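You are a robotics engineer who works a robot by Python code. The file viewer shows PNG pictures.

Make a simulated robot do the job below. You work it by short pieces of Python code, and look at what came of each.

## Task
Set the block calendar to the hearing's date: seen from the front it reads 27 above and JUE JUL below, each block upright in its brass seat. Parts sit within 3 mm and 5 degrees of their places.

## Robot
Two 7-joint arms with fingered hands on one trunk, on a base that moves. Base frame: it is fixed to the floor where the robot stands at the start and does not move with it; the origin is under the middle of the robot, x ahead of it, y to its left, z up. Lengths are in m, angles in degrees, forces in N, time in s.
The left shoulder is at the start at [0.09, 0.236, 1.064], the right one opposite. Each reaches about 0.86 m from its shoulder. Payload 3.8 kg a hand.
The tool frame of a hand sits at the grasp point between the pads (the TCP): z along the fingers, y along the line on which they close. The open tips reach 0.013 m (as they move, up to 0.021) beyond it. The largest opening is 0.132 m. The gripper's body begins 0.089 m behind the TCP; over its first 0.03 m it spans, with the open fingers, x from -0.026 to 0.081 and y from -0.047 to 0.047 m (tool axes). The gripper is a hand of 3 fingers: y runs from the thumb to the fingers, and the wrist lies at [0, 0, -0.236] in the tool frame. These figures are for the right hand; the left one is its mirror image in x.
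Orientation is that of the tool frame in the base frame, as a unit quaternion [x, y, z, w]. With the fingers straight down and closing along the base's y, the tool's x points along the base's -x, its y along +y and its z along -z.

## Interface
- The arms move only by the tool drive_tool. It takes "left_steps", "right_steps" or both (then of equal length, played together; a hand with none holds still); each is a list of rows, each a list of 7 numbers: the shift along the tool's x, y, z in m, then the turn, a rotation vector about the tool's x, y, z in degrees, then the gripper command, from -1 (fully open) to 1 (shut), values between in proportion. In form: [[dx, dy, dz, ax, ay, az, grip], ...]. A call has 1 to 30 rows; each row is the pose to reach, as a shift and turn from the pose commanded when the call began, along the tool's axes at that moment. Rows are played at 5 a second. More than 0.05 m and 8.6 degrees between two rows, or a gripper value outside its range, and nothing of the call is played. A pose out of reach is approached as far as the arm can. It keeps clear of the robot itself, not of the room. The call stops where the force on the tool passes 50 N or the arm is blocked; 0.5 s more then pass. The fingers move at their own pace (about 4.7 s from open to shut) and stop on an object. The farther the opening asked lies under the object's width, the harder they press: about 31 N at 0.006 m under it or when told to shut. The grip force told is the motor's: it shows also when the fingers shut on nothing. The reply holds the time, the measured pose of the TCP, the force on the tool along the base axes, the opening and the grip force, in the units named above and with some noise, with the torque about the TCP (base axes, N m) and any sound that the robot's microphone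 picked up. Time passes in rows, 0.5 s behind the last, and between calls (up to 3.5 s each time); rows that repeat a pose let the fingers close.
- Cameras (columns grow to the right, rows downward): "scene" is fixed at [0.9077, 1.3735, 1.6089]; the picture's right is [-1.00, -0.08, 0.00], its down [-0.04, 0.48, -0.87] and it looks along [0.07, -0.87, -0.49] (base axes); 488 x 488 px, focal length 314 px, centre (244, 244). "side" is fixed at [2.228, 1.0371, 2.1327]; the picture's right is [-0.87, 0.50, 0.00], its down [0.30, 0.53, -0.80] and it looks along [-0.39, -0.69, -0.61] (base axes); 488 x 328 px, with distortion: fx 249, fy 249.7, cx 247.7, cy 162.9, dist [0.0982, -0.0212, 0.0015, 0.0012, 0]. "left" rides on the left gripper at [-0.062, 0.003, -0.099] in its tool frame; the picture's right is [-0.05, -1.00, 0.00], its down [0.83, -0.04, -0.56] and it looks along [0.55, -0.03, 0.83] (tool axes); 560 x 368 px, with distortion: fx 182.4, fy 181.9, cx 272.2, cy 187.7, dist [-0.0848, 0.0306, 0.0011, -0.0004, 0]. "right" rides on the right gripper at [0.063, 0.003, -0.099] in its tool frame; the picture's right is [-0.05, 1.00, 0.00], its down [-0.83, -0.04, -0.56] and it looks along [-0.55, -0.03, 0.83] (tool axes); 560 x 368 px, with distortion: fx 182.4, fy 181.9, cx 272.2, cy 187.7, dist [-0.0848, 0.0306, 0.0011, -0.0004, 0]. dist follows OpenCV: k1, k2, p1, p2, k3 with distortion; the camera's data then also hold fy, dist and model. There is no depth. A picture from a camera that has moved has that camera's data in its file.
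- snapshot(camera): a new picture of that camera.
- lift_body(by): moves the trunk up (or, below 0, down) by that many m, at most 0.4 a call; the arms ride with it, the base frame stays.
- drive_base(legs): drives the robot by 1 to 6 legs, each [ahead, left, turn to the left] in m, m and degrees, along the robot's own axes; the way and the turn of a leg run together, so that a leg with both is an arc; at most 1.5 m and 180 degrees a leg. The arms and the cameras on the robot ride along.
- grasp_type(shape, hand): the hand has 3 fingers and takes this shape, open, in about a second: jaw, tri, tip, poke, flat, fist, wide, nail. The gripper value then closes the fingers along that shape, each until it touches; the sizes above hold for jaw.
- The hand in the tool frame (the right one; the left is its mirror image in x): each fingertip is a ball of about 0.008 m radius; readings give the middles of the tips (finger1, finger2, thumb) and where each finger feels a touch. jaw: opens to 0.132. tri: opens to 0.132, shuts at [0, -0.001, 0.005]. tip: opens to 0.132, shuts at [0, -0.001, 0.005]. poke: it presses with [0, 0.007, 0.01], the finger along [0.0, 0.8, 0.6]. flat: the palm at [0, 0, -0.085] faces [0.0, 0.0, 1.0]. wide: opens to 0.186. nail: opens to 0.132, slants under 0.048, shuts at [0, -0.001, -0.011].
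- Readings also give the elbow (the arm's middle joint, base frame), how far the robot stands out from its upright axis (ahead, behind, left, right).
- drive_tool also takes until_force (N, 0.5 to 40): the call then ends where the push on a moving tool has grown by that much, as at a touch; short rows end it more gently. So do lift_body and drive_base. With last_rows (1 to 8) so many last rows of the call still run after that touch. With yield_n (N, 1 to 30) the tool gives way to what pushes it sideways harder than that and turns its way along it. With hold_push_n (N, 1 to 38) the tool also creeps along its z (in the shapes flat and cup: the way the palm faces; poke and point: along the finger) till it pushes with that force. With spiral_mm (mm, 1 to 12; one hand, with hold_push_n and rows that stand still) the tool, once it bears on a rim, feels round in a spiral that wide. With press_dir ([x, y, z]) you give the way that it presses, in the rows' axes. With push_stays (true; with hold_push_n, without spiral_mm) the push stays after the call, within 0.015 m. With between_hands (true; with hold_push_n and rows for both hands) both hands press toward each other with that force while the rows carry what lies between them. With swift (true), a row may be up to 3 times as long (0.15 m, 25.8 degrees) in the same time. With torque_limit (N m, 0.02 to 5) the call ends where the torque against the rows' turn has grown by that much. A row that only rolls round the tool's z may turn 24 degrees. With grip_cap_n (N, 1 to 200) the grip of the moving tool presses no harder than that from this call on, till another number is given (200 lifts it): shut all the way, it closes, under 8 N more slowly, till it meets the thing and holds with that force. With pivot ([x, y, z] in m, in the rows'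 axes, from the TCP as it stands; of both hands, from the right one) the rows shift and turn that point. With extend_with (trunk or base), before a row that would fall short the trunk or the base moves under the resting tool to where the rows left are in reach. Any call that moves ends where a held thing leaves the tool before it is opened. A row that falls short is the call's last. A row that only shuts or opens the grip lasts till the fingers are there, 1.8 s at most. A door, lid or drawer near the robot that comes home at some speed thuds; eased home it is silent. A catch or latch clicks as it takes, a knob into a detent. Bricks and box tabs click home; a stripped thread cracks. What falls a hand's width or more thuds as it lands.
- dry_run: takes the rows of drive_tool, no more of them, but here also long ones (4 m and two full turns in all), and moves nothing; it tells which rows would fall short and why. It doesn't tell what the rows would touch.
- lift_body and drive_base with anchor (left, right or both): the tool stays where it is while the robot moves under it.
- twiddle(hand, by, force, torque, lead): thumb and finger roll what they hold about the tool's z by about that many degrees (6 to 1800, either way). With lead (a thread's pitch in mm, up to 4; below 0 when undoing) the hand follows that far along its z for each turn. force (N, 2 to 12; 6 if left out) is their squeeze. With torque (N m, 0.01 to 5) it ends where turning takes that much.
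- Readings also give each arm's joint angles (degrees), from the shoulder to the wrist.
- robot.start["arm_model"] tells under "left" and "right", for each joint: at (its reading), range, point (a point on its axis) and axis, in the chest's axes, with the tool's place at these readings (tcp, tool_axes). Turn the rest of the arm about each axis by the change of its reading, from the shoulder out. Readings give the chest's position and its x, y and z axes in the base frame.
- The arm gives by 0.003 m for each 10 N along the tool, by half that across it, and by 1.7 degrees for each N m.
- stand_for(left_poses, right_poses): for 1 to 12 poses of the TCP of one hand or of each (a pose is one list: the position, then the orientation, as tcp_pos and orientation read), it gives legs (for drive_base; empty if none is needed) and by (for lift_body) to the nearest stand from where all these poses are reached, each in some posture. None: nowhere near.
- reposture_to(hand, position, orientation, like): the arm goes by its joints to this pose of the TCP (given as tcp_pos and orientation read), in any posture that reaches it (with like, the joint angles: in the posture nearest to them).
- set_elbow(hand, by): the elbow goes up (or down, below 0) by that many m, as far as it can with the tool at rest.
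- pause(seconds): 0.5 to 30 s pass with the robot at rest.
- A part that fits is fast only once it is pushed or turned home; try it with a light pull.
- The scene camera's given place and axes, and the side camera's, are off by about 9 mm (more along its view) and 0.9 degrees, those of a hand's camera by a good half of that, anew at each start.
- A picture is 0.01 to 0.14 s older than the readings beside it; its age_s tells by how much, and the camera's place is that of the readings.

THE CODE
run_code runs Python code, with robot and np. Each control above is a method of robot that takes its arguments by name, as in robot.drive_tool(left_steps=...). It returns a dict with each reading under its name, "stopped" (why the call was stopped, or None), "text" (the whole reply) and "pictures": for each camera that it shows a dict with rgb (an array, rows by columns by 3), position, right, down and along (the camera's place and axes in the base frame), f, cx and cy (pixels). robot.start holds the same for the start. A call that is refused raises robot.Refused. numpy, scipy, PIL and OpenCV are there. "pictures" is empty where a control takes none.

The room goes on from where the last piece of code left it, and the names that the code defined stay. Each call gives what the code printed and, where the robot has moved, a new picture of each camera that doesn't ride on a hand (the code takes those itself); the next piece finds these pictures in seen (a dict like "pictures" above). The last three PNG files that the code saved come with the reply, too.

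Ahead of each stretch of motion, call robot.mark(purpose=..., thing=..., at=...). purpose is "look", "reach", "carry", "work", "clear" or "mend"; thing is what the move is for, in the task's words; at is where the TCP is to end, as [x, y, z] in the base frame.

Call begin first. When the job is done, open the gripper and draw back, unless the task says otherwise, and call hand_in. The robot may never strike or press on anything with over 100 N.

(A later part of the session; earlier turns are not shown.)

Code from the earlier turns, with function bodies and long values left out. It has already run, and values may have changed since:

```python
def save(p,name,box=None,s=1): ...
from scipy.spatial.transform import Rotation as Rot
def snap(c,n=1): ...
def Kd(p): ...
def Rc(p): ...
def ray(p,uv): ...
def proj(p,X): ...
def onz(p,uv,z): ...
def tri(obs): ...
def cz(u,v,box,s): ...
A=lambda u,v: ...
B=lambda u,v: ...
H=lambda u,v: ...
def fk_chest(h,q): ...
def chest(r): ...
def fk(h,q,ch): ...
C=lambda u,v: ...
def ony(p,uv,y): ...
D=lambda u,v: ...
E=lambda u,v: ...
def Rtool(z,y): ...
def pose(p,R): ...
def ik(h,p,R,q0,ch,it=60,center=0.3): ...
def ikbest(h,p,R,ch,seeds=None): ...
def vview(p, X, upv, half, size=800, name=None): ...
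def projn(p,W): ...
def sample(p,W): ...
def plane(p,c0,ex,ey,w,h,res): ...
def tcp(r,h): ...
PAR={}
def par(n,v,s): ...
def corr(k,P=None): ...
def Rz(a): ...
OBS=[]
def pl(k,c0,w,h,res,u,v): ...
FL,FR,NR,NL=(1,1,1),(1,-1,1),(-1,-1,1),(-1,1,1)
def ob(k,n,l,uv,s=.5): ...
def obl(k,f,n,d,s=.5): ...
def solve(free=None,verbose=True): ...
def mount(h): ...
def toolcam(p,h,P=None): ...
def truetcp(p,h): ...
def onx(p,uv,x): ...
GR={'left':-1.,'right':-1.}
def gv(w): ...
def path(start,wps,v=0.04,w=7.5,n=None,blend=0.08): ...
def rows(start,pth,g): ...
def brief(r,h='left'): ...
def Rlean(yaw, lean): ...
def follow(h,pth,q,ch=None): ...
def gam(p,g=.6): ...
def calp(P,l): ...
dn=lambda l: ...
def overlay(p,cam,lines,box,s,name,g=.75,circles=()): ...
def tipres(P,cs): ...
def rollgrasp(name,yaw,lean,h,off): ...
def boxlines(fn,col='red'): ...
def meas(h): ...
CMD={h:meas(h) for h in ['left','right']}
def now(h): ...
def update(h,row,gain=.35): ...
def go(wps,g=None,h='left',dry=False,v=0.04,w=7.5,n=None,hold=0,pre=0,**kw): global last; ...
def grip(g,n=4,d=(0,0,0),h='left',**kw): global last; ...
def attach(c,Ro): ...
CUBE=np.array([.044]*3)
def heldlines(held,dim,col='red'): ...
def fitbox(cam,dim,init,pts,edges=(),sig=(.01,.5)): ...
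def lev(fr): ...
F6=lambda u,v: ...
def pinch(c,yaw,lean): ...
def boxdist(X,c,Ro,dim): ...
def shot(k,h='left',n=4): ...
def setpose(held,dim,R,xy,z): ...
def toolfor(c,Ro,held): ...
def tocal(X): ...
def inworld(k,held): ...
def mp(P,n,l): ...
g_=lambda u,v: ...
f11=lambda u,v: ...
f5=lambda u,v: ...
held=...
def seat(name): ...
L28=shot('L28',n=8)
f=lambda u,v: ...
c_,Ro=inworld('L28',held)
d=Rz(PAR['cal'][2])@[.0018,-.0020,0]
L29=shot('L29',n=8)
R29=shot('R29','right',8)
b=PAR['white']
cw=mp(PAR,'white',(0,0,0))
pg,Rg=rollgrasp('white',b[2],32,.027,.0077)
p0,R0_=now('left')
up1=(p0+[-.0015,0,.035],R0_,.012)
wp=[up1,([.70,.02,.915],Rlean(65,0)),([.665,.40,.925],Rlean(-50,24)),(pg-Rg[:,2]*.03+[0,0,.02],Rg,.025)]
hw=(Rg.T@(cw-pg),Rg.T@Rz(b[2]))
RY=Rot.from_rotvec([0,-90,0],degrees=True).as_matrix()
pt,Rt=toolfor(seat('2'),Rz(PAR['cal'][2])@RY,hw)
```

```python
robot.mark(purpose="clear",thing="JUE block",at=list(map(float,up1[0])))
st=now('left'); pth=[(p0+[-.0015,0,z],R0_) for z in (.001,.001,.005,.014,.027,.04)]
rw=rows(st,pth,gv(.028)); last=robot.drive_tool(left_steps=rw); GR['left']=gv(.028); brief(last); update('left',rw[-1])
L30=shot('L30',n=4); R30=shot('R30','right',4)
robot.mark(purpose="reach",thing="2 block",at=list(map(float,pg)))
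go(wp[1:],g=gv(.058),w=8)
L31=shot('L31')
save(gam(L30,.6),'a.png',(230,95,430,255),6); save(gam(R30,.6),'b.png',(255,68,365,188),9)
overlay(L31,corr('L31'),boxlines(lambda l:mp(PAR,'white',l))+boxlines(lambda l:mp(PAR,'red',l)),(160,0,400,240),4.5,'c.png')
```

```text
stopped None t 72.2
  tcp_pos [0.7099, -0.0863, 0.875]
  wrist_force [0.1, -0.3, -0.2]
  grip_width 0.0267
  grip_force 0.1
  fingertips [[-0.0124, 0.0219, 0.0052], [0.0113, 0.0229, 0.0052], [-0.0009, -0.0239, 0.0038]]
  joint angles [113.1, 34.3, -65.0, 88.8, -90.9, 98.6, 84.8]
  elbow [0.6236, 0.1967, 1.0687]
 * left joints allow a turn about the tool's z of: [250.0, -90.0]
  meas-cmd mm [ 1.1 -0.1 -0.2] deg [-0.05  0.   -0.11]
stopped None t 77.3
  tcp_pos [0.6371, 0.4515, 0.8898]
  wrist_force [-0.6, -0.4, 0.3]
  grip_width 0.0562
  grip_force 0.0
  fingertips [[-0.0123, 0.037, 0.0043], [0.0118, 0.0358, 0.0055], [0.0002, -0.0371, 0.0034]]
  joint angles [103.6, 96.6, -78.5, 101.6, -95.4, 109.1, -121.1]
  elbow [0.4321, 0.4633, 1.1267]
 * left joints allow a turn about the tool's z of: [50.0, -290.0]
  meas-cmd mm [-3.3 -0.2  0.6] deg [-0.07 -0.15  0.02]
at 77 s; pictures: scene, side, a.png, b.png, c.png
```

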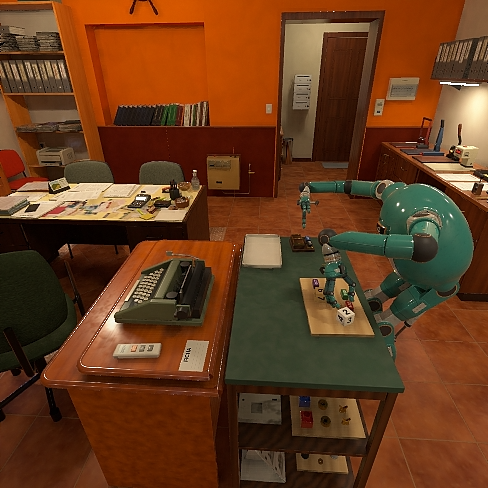

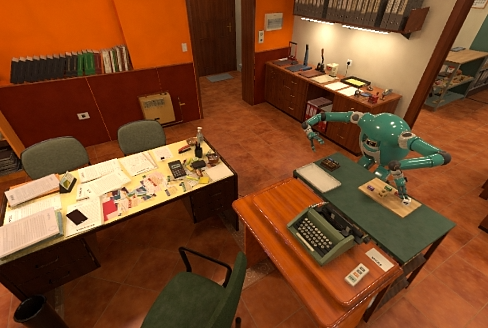

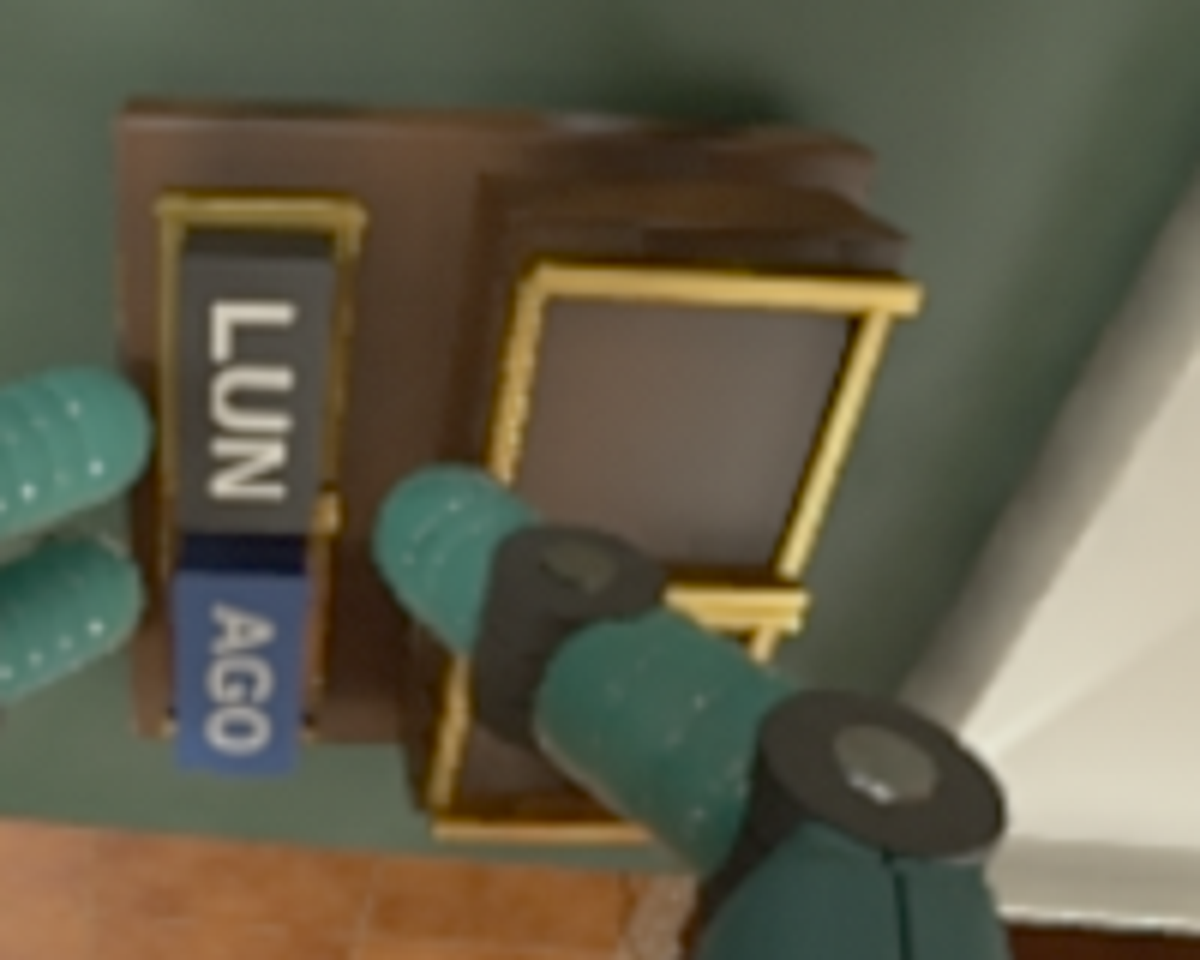

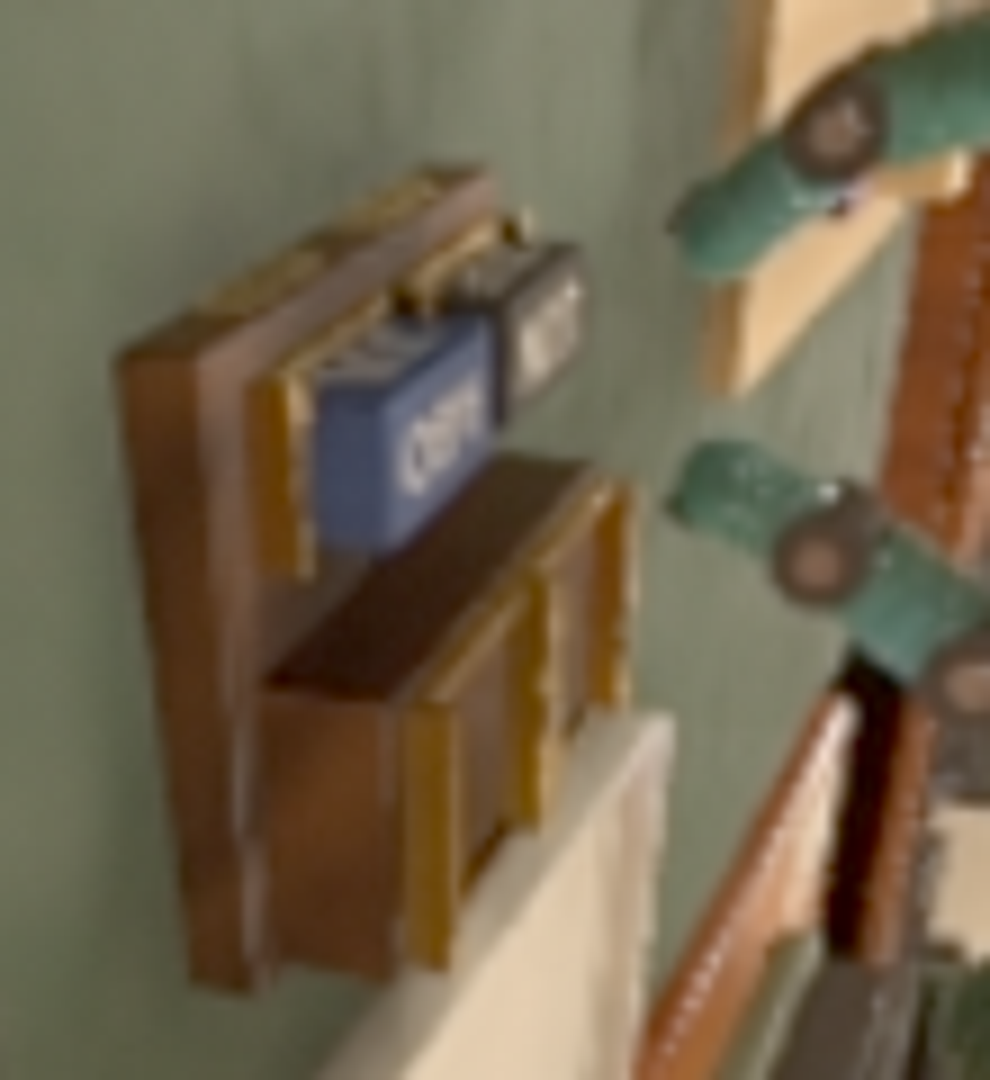

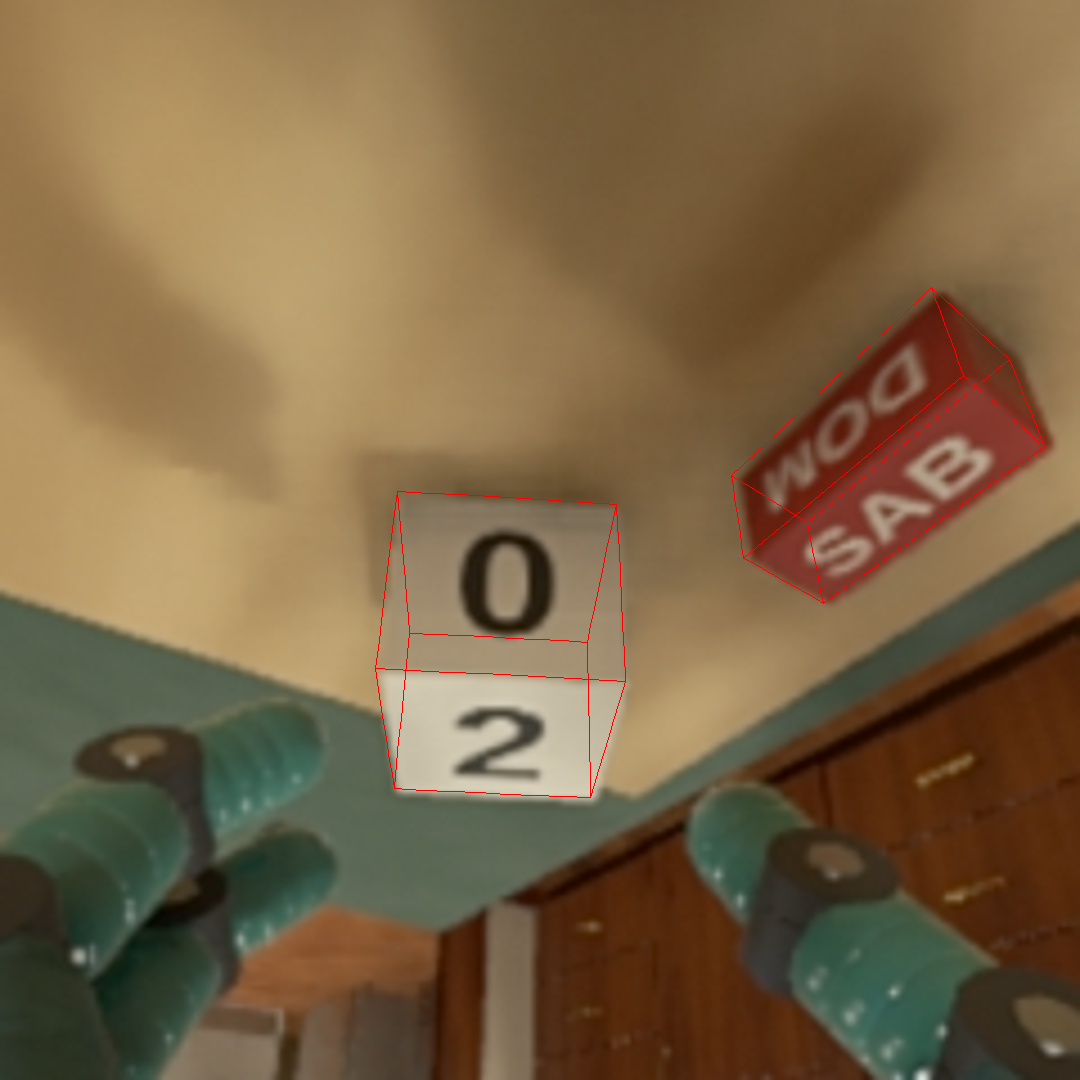

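```python
f=lambda u,v: np.array(cz(u,v,(160,0),4.5))
obl('L31',f,'white',{dn(FL):(401,495),dn(FR):(618,507),FL:(378,669),FR:(629,682),NL:(394,793),NR:(596,803)},.5)
f=lambda u,v: np.array(cz(u,v,(230,95),6))
obl('L30',f,'chf',{NL:(158,207),FL:(367,217)},.3)
obl('L30',f,'chr',{NL:(540,279),FL:(921,299),NR:(433,827),(1,0,1):(805,612)},.3)
par('hb30',[0,.026,.012,0,0,0],[.01]*3+[3,3,3])
obl('L30',f,'hb30',{FL:(336,260),NL:(180,254),NR:(180,533),FR:(314,538)},.4)
obl('R17',g_,'hb30',{NR:(508,305),FR:(505,430),NL:(585,243)},.7)
solve(verbose=False)
for k in ['cal','hb20','hb30','white','zb','cube']: print(k,PAR[k])
zb=PAR['zb'][0]; b=PAR['white']; cw=mp(PAR,'white',(0,0,0))
pg,Rg=rollgrasp('white',b[2],32,.027,.0075)
CMD['left']=meas('left')
go([(pg,Rg,.014)])
L32=shot('L32'); p,R=L32['tcp']; tb=(p+np.array(last['left_fingertips'])@R.T-cw)@Rz(b[2]); print('tips in cube',tb)
overlay(L32,corr('L32'),boxlines(lambda l:mp(PAR,'white',l)),(180,110,360,250),6,'a.png')
```

```text
cal [ 0.7111 -0.1121  6.9395]
hb20 [-0.0004 -0.0263  0.0122 -0.4403 -0.4444 -0.1984]
hb30 [-0.0005  0.0251  0.0115 -2.5981  0.4521 -0.1324]
white [  0.6272   0.474  -58.4948]
zb [0.813]
cube [0.0439]
stopped None t 78.6
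  tcp_pos [0.6355, 0.4662, 0.8422]
  wrist_force [1.5, -0.3, 0.4]
  grip_width 0.0562
  grip_force 0.1
  fingertips [[-0.0123, 0.037, 0.0043], [0.0118, 0.0358, 0.0055], [0.0002, -0.0371, 0.0034]]
  joint angles [98.2, 96.4, -80.3, 101.0, -97.6, 102.3, -120.8]
  elbow [0.429, 0.4647, 1.1214]
 * left joints allow a turn about the tool's z of: [50.0, -290.0]
  meas-cmd mm [ 1.6  0.9 -0.4] deg [-0.15 -0.1   0.07]
tips in cube [[ 0.0181  0.0393 -0.0017]
 [-0.003   0.0381  0.01  ]
 [ 0.0081 -0.0348  0.0057]]
at 79 s; pictures: scene, side, a.png
```

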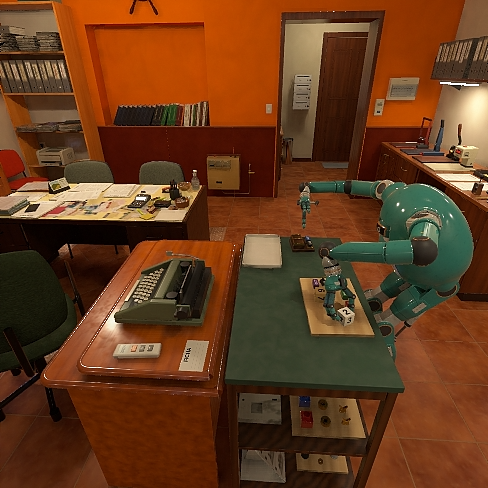

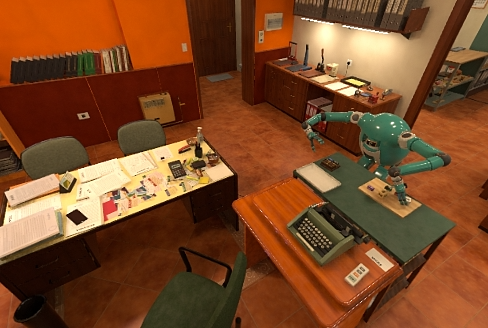

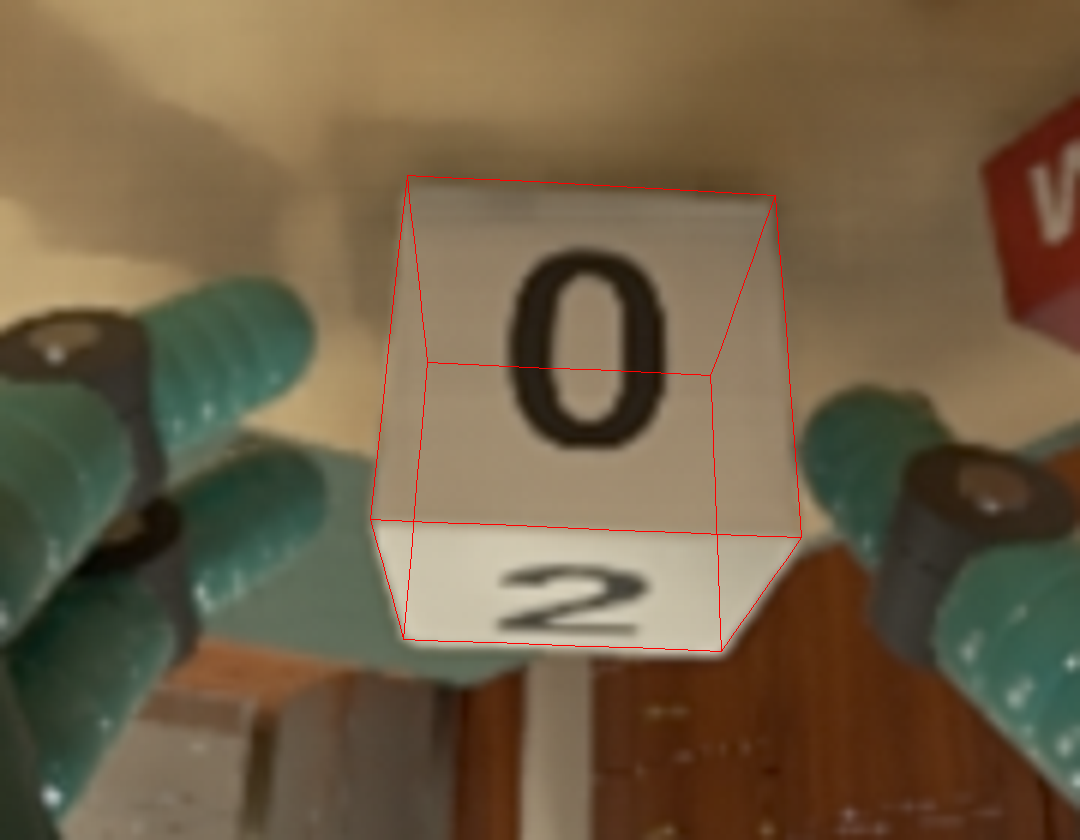

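```python
grip(gv(.032),3,-Rg[:,1]*.0025-Rz(b[2])@[.0005,0,0],grip_cap_n=12)
L33=shot('L33'); p,R=meas('left'); held=(R.T@(cw-p),R.T@Rz(b[2])); print(held[0])
overlay(L33,toolcam(L33,'left'),heldlines(held,CUBE),(180,110,360,250),6,'a.png')
```

```text
stopped None t 79.6
  tcp_pos [0.6343, 0.4658, 0.8452]
  wrist_force [0.2, 0.1, 0.1]
  grip_width 0.0398
  grip_force 12.0
  fingertips [[-0.0119, 0.0275, 0.005], [0.0122, 0.0274, 0.0049], [0.0, -0.0297, 0.0042]]
  joint angles [98.2, 96.8, -80.2, 101.6, -97.5, 102.3, -120.6]
  elbow [0.4304, 0.4674, 1.1199]
 * left_mean force: [0.35, -0.19, 0.1]
 * left_touch: [[-0.0114, 0.0217, 0.0051], [0.0116, 0.023, 0.0048], [-0.0004, -0.0219, 0.0037]]
 * right_mean force: [-0.11, 0.08, 0.06]
 * left joints allow a turn about the tool's z of: [50.0, -290.0]
  meas-cmd mm [2.3 0.8 1.3] deg [-0.12 -0.14  0.08]
[ 0.0032 -0.001   0.0138]
at 80 s; pictures: scene, side, a.png
```

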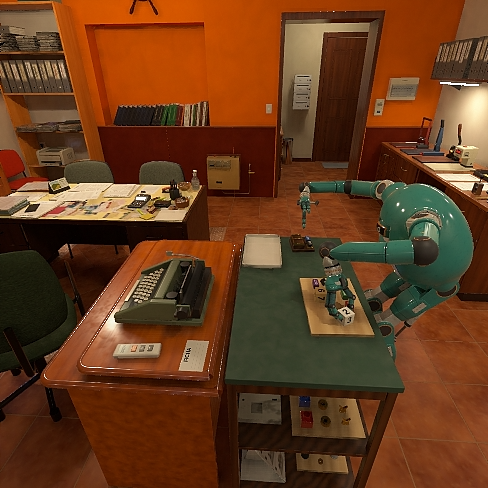

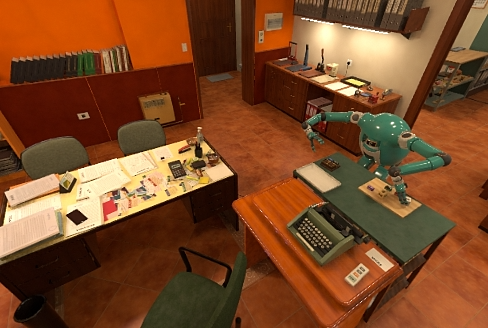

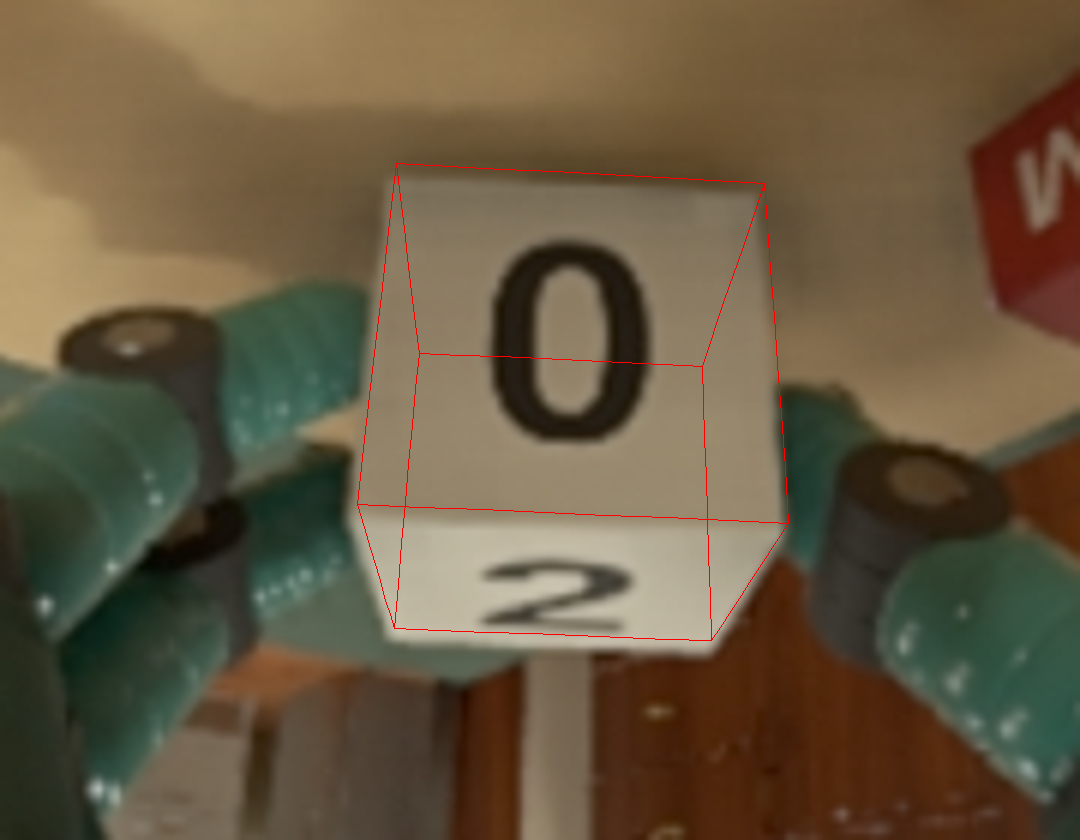

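```python
F7=lambda u,v: np.array(cz(u,v,(180,110),6))
held=fitbox(toolcam(L33,'left'),CUBE,held,[(dn(FL),F7(388,177)),(dn(FR),F7(757,191)),(FL,F7(347,518)),(FR,F7(785,531)),(NL,F7(387,641)),(NR,F7(713,654))],sig=(.002,.02))
print(held)
pt,Rt=toolfor(seat('2'),Rz(PAR['cal'][2])@RY,held); print(pt,Rt)
p0,R0_=now('left')
wp=[(p0+[.005,0,.075],Rlean(b[2],24),.022),(np.array([.75,.03,.935]),Rlean(-8,-33)),(pt+[0,0,.042],Rt),(pt+[0,0,.017],Rt,.012)]
pth=go(wp,dry=True)
```

```text
res [-0.1 -0.3  0.   0.1  0.1 -0.1 -0.1  0.2  0.5  0.3 -0.4 -0.2  0.1  0.1 -0.4  0.   0.3 -0.2]
(array([ 0.0038, -0.0003,  0.012 ]), array([[-0.8577,  0.0088,  0.5141],
       [ 0.008 ,  1.    , -0.0037],
       [-0.5141,  0.001 , -0.8577]]))
[ 0.7595 -0.0797  0.8706] [[-0.5114 -0.1172  0.8513]
 [-0.0534  0.9931  0.1046]
 [-0.8577  0.008  -0.5141]]
23 every row is in reach
left fingertips at the last pose, as now bent (base frame): [[0.768, -0.052, 0.893], [0.756, -0.054, 0.872], [0.768, -0.109, 0.882]]
(array([ 134.3501,   29.8884, -105.0557,  115.1067, -134.438 ,   92.7343,   39.157 ]), np.float64(10.332932259714653), array([0.612 , 0.1469, 1.1619]))
at 80 s; pictures: scene, side
```

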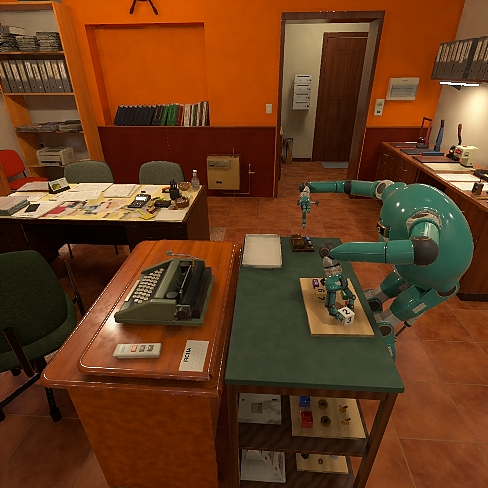

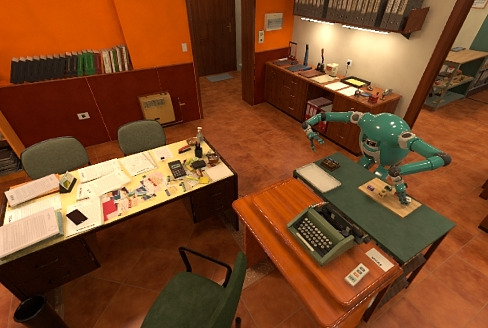

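```python
robot.mark(purpose="carry",thing="2 block",at=list(map(float,pt)))
go(wp)
L34=shot('L34',n=8); R34=shot('R34','right',8)
save(gam(L34,.6),'a.png',(205,115,405,305),6); save(gam(R34,.6),'b.png',(255,68,375,188),9)
```

```text
stopped None t 84.7
  tcp_pos [0.7602, -0.0795, 0.885]
  wrist_force [-0.9, 0.0, -0.7]
  grip_width 0.0396
  grip_force 12.0
  fingertips [[-0.0119, 0.0275, 0.005], [0.0122, 0.0274, 0.0049], [0.0, -0.0297, 0.0042]]
  joint angles [124.4, 31.7, -95.1, 115.1, -140.9, 100.1, 30.6]
  elbow [0.6215, 0.1684, 1.1133]
 * left_touch: [[-0.0113, 0.0216, 0.0049], [0.0108, 0.0215, 0.0047], [-0.0001, -0.0218, 0.0045]]
 * left joints allow a turn about the tool's z of: [240.0, -160.0]
  meas-cmd mm [ 0.5 -0.3 -2.2] deg [ 0.29  0.25 -0.1 ]
at 85 s; pictures: scene, side, a.png, b.png
```

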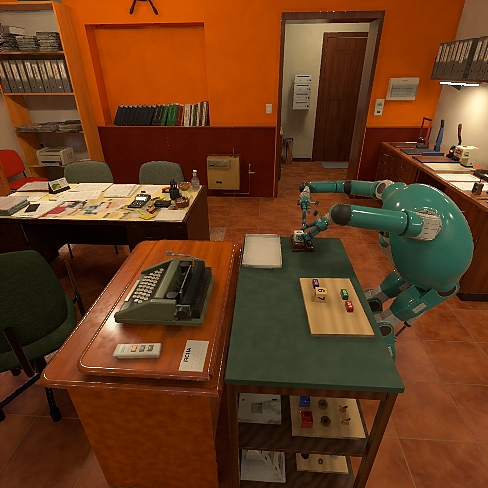

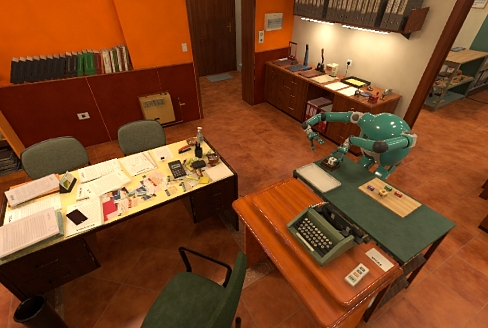

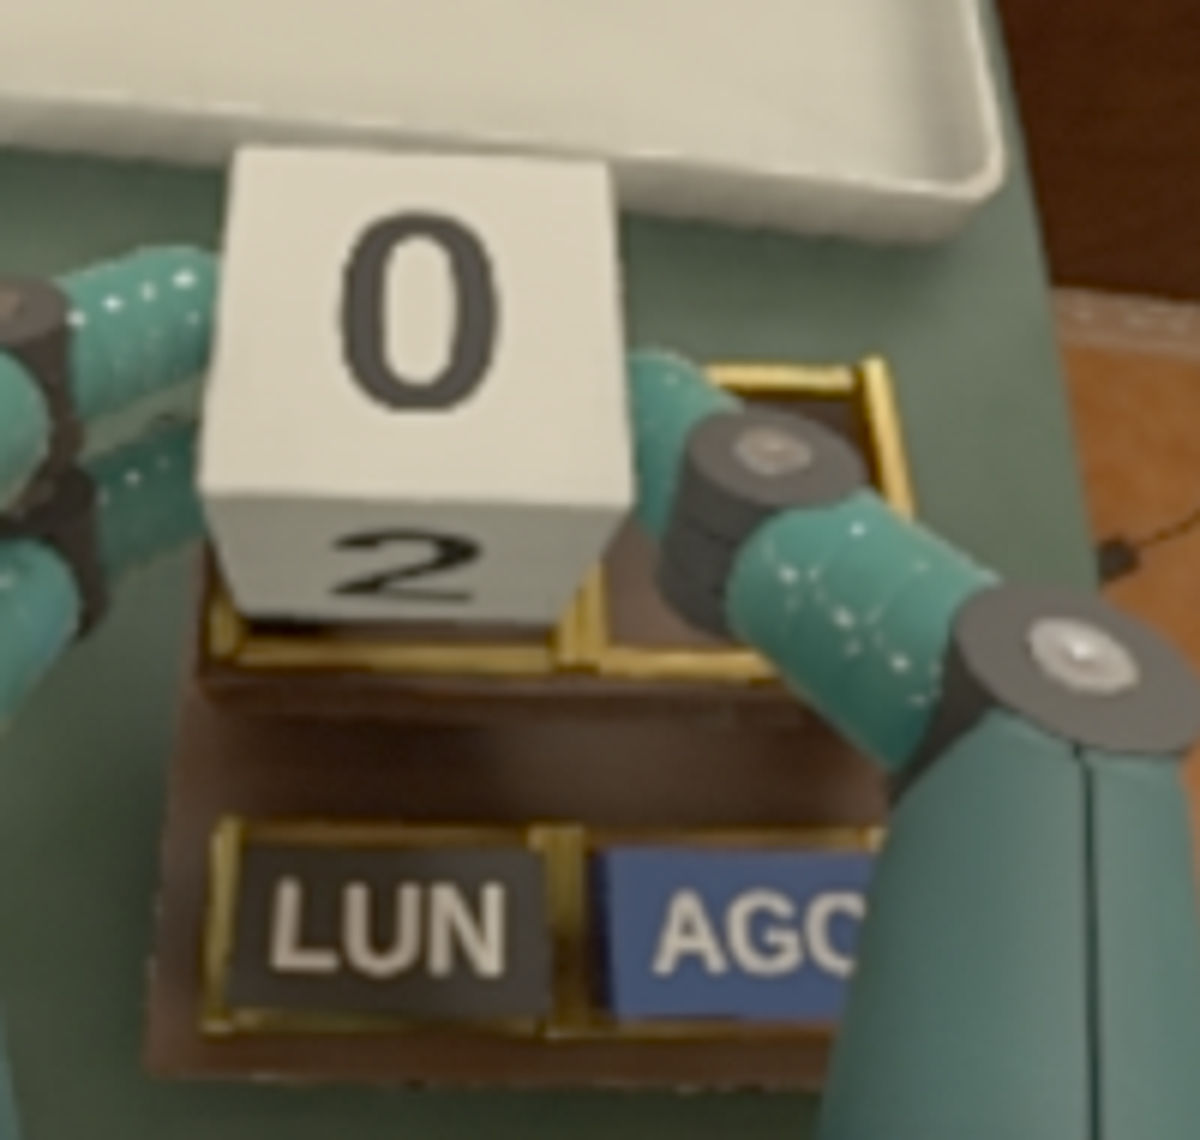

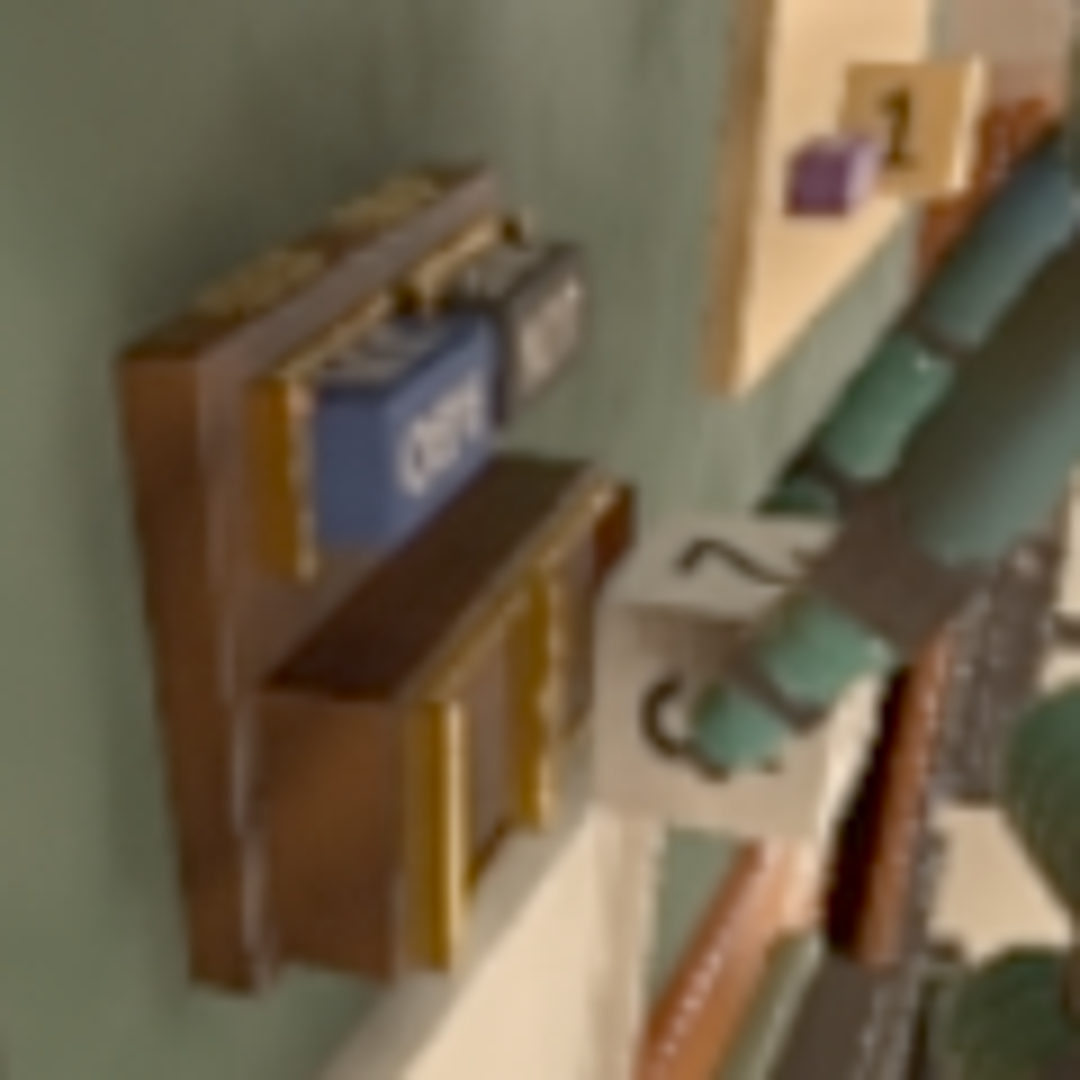

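```python
f=lambda u,v: np.array(cz(u,v,(205,115),6))
par('hc34',[.06,.026,.06,0,0,0],[.01]*3+[1,1,2])
obl('L34',f,'hc34',{FL:(236,145),FR:(609,160),NL:(198,489),NR:(636,501),dn(NL):(239,611),dn(NR):(561,624)},.3)
obl('L34',f,'chf',{FL:(230,820),NL:(213,1031),(1,0,1):(557,826),(-1,0,1):(562,1037)},.4)
obl('L34',f,'chr',{FR:(874,356),NL:(225,648),(-1,0,1):(580,660)},.4)
obl('L34',f,'plate',{NL:(142,1078)},.5)
obl('L34',f,'hb30',{FL:(240,843),FR:(549,848),NL:(224,1010),NR:(550,1016)},.4)
obl('L34',f,'hb20',{FL:(607,849),NL:(614,1019)},.4)
obl('R34',g_,'plate',{dn(NR):(112,354),NR:(197,356),dn(FR):(190,980),FR:(250,993),NL:(492,164),dn(NL):(424,163)},.5)
obl('R34',g_,'step',{dn(NR):(257,691),NR:(388,700),FR:(388,977)},.6)
obl('R34',g_,'chf',{NR:(294,377),FR:(306,570)},.4)
obl('R34',g_,'chr',{NR:(456,703),FR:(452,966),(1,0,1):(543,825)},.5)
obl('R34',g_,'hc34',{dn(NR):(598,601),dn(NL):(648,516),FR:(822,843),dn(FR):(590,803)},.7)
solve(verbose=False)
for k in ['cal','cald','hb20','hb30','hc34','im_L34','cube']: print(k,PAR[k])
c_,Ro=inworld('L34',held); print('cube in cal',tocal(c_),Rot.from_matrix(Rz(-PAR['cal'][2])@Ro@RY.T).as_rotvec(degrees=True))
for k,n,l,uv,s in OBS[-38:]: 
    if k=='L34' or n=='hc34': print(k,n,l,(projn(corr(k),mp(PAR,n,l))-uv).round(2))
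```

```text
cal [ 0.7111 -0.1121  6.923 ]
cald [0.0503 0.0276 0.0524 0.0604]
hb20 [-0.0004 -0.0263  0.0123 -0.301  -0.5211 -0.1022]
hb30 [-0.0006  0.0252  0.0118 -2.5035  0.4374 -0.0728]
hc34 [ 0.0603  0.0255  0.0617  0.2699 -0.1193  0.0481]
im_L34 [ 0.0001  0.0002  0.0005 -0.0003 -0.0002  0.0009]
cube [0.0438]
cube in cal [0.0609 0.0256 0.0607] [ 0.2818  0.1973 -0.0396]
L34 hc34 (1, 1, 1) [ 0.07 -0.23]
L34 hc34 (1, -1, 1) [-0.13 -0.07]
L34 hc34 (-1, 1, 1) [-0.09 -0.1 ]
L34 hc34 (-1, -1, 1) [-0.06  0.33]
L34 hc34 (-1, 1, -1) [0.19 0.28]
L34 hc34 (-1, -1, -1) [ 0.09 -0.28]
L34 chf (1, 1, 1) [-0.02 -0.39]
L34 chf (-1, 1, 1) [0.07 0.07]
L34 chf (1, 0, 1) [ 0.22 -0.03]
L34 chf (-1, 0, 1) [0.43 0.23]
L34 chr (1, -1, 1) [-0.73  0.27]
L34 chr (-1, 1, 1) [-0.4   0.64]
L34 chr (-1, 0, 1) [0.24 0.34]
L34 plate (-1, 1, 1) [ 0.15 -0.82]
L34 hb30 (1, 1, 1) [-0.29 -0.1 ]
L34 hb30 (1, -1, 1) [-0.25  0.19]
L34 hb30 (-1, 1, 1) [ 0.28 -0.26]
L34 hb30 (-1, -1, 1) [0.29 0.05]
L34 hb20 (1, 1, 1) [-0.04  0.17]
L34 hb20 (-1, 1, 1) [-0.06 -0.46]
R34 hc34 (-1, -1, -1) [-0.5  -0.58]
R34 hc34 (-1, 1, -1) [ 1.58 -0.96]
R34 hc34 (1, -1, 1) [-1.    0.43]
R34 hc34 (1, -1, -1) [-0.71  0.38]
at 85 s; pictures: none, as the robot has not moved
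```

```python
p0,R0_=now('left'); d=Rz(PAR['cal'][2])@[-.0003,.0005,0]
go([(p0+d-[0,0,.003],R0_,.003),(p0+d-[0,0,.018],R0_,.003)],until_force=4)
L35=shot('L35',n=8); R35=shot('R35','right',8)
print(L35['tcp'][0]-L34['tcp'][0])
save(gam(L35,.6),'a.png',(205,115,405,315),5.5); save(gam(R35,.6),'b.png',(255,68,375,188),9)
```

```text
stopped stopped in row 8 (left hand): the force on the tool changed by as much as was asked; the commanded pose now lies on the row's line, as far along as the tool got t 86.8
  tcp_pos [0.759, -0.0795, 0.87]
  wrist_force [0.2, -0.3, 1.1]
  grip_width 0.0393
  grip_force 12.1
  fingertips [[-0.0119, 0.0275, 0.005], [0.0122, 0.0274, 0.0049], [-0.0002, -0.0277, 0.0042]]
  joint angles [125.5, 30.4, -99.4, 114.4, -140.6, 97.7, 34.2]
  elbow [0.6202, 0.1625, 1.1178]
 * left_touch: [[-0.0117, 0.0225, 0.0053], [0.0112, 0.0225, 0.0051], [-0.0001, -0.0216, 0.0031]]
 * left joints allow a turn about the tool's z of: [240.0, -160.0]
 * stopped in row 8 (left hand): the force on the tool changed by as much as was asked; the commanded pose now lies on the row's line, as far along as the tool got
  meas-cmd mm [-0.1 -0.6  1. ] deg [ 0.17  0.26 -0.04]
[-0.0008  0.0001 -0.0156]
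at 87 s; pictures: scene, side, a.png, b.png
```

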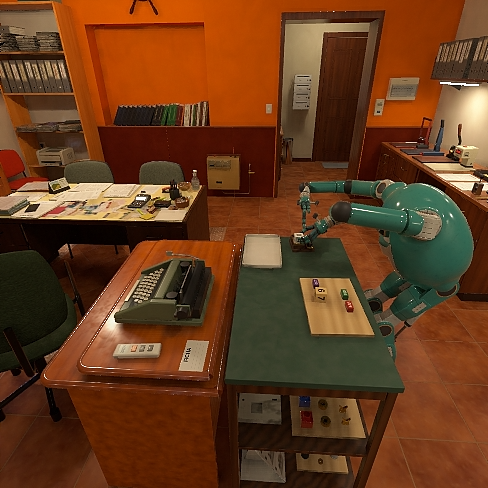

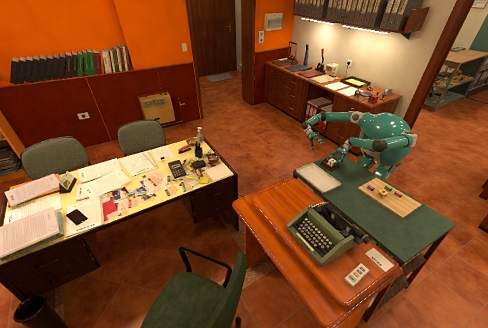

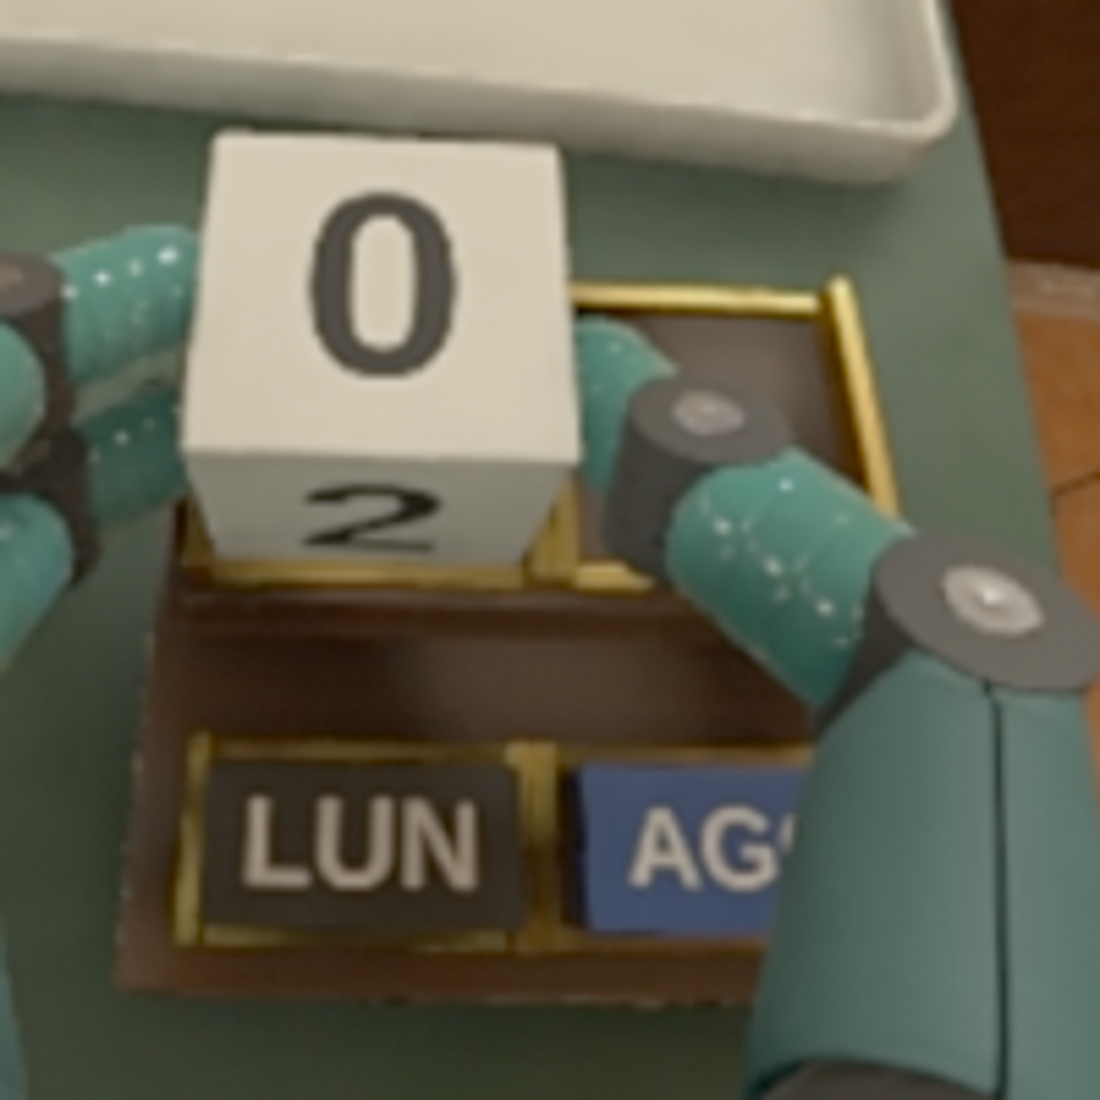

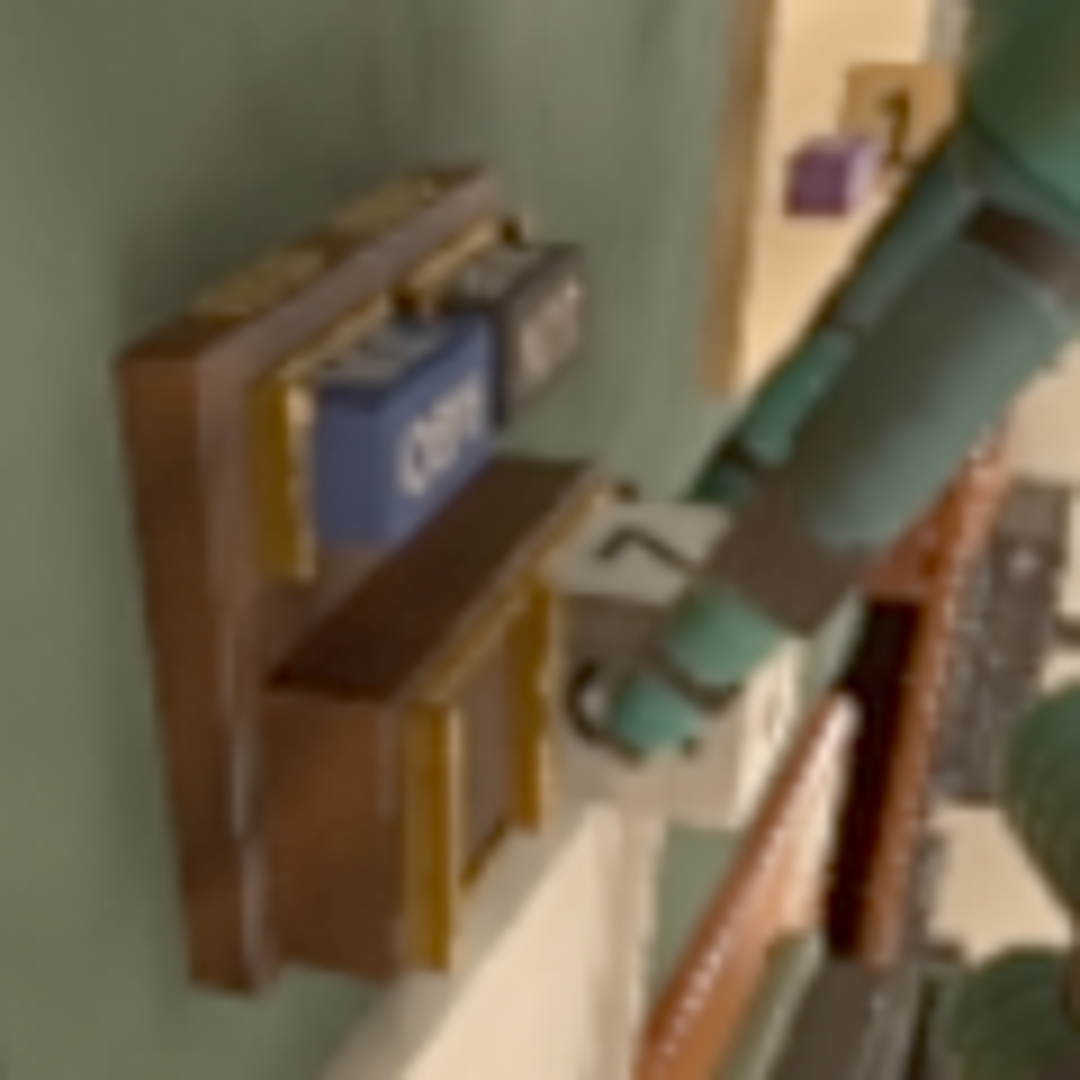

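```python
b=PAR['yellow']; cy=mp(PAR,'yellow',(0,0,0)); print(b)
s2=snap('scene',10); cs=corr('sc'); cs['rgb']=s2['rgb']
save(np.hstack([gam(plane(cs,mp(PAR,'yellow',(0,1,0)),[0,0,-1],[1,0,0],.06,.06,.00015)),gam(vview(cs,cy,[0,0,1],.06,400))]),'a.png')
p0,R0_=now('left')
for lam in (35,40,45,50):
    pg,Rg=rollgrasp('yellow',b[2],-lam,.026,-.006)
    hy=(Rg.T@(cy-pg),Rg.T@Rz(b[2]))
    Rfin=Rz(PAR['cal'][2]+90)@RY.T
    pt,Rt=toolfor(seat('7'),Rfin,hy)
    wp=[(p0+[-.01,0,.05],R0_,.015),(np.array([.72,.16,.92]),Rlean(-8,-35)),(pg+[-.005,0,.055],Rg),(pg,Rg,.015)]
    wp2=[(pg+[0,0,.06],Rg),(np.array([.74,.08,.93]),Rlean(45,0)),(pt+[0,0,.06],Rt),(pt,Rt)]
    print(lam,robot.dry_run(left_steps=rows(now('left'),[w_[:2] for w_ in wp+wp2],0))['text'])
    print(follow('left',path(now('left'),wp),last['left_joint angles']))
print(Rfin@[0,1,0],Rfin@[-1,0,0])
```

```text
[ 0.702   0.3525 -1.9309]
35 every row is in reach
left fingertips at the last pose, as now bent (base frame): [[0.746, -0.124, 0.857], [0.748, -0.138, 0.877], [0.802, -0.123, 0.868]]
(array([ 113.3694,  118.4818, -104.109 ,  129.6957, -115.6085,   39.9964,  -41.1291]), np.float64(5.850262526338241), array([0.3124, 0.4854, 1.1499]))
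40 every row is in reach
left fingertips at the last pose, as now bent (base frame): [[0.746, -0.123, 0.858], [0.748, -0.138, 0.876], [0.802, -0.123, 0.868]]
(array([ 112.3124,  120.2648, -106.4739,  132.1162, -126.8986,   35.248 ,  -33.0011]), np.float64(5.554809013974136), array([0.3018, 0.4856, 1.1498]))
45 every row is in reach
left fingertips at the last pose, as now bent (base frame): [[0.746, -0.122, 0.858], [0.749, -0.139, 0.875], [0.802, -0.123, 0.868]]
(array([ 113.0135,  121.6669, -110.9146,  134.0136, -141.0816,   31.655 ,  -22.533 ]), np.float64(4.246439872568544), array([0.2931, 0.4859, 1.1479]))
50 every row is in reach
left fingertips at the last pose, as now bent (base frame): [[0.745, -0.122, 0.859], [0.749, -0.14, 0.874], [0.802, -0.123, 0.868]]
(array([ 120.6241,  123.3559, -121.8353,  135.1495, -156.2287,   30.1795,  -12.772 ]), np.float64(2.625618912567546), array([0.2829, 0.4877, 1.1377]))
[-0.9927 -0.1205  0.    ] [ 0. -0.  1.]
at 87 s; pictures: scene, side, a.png
```

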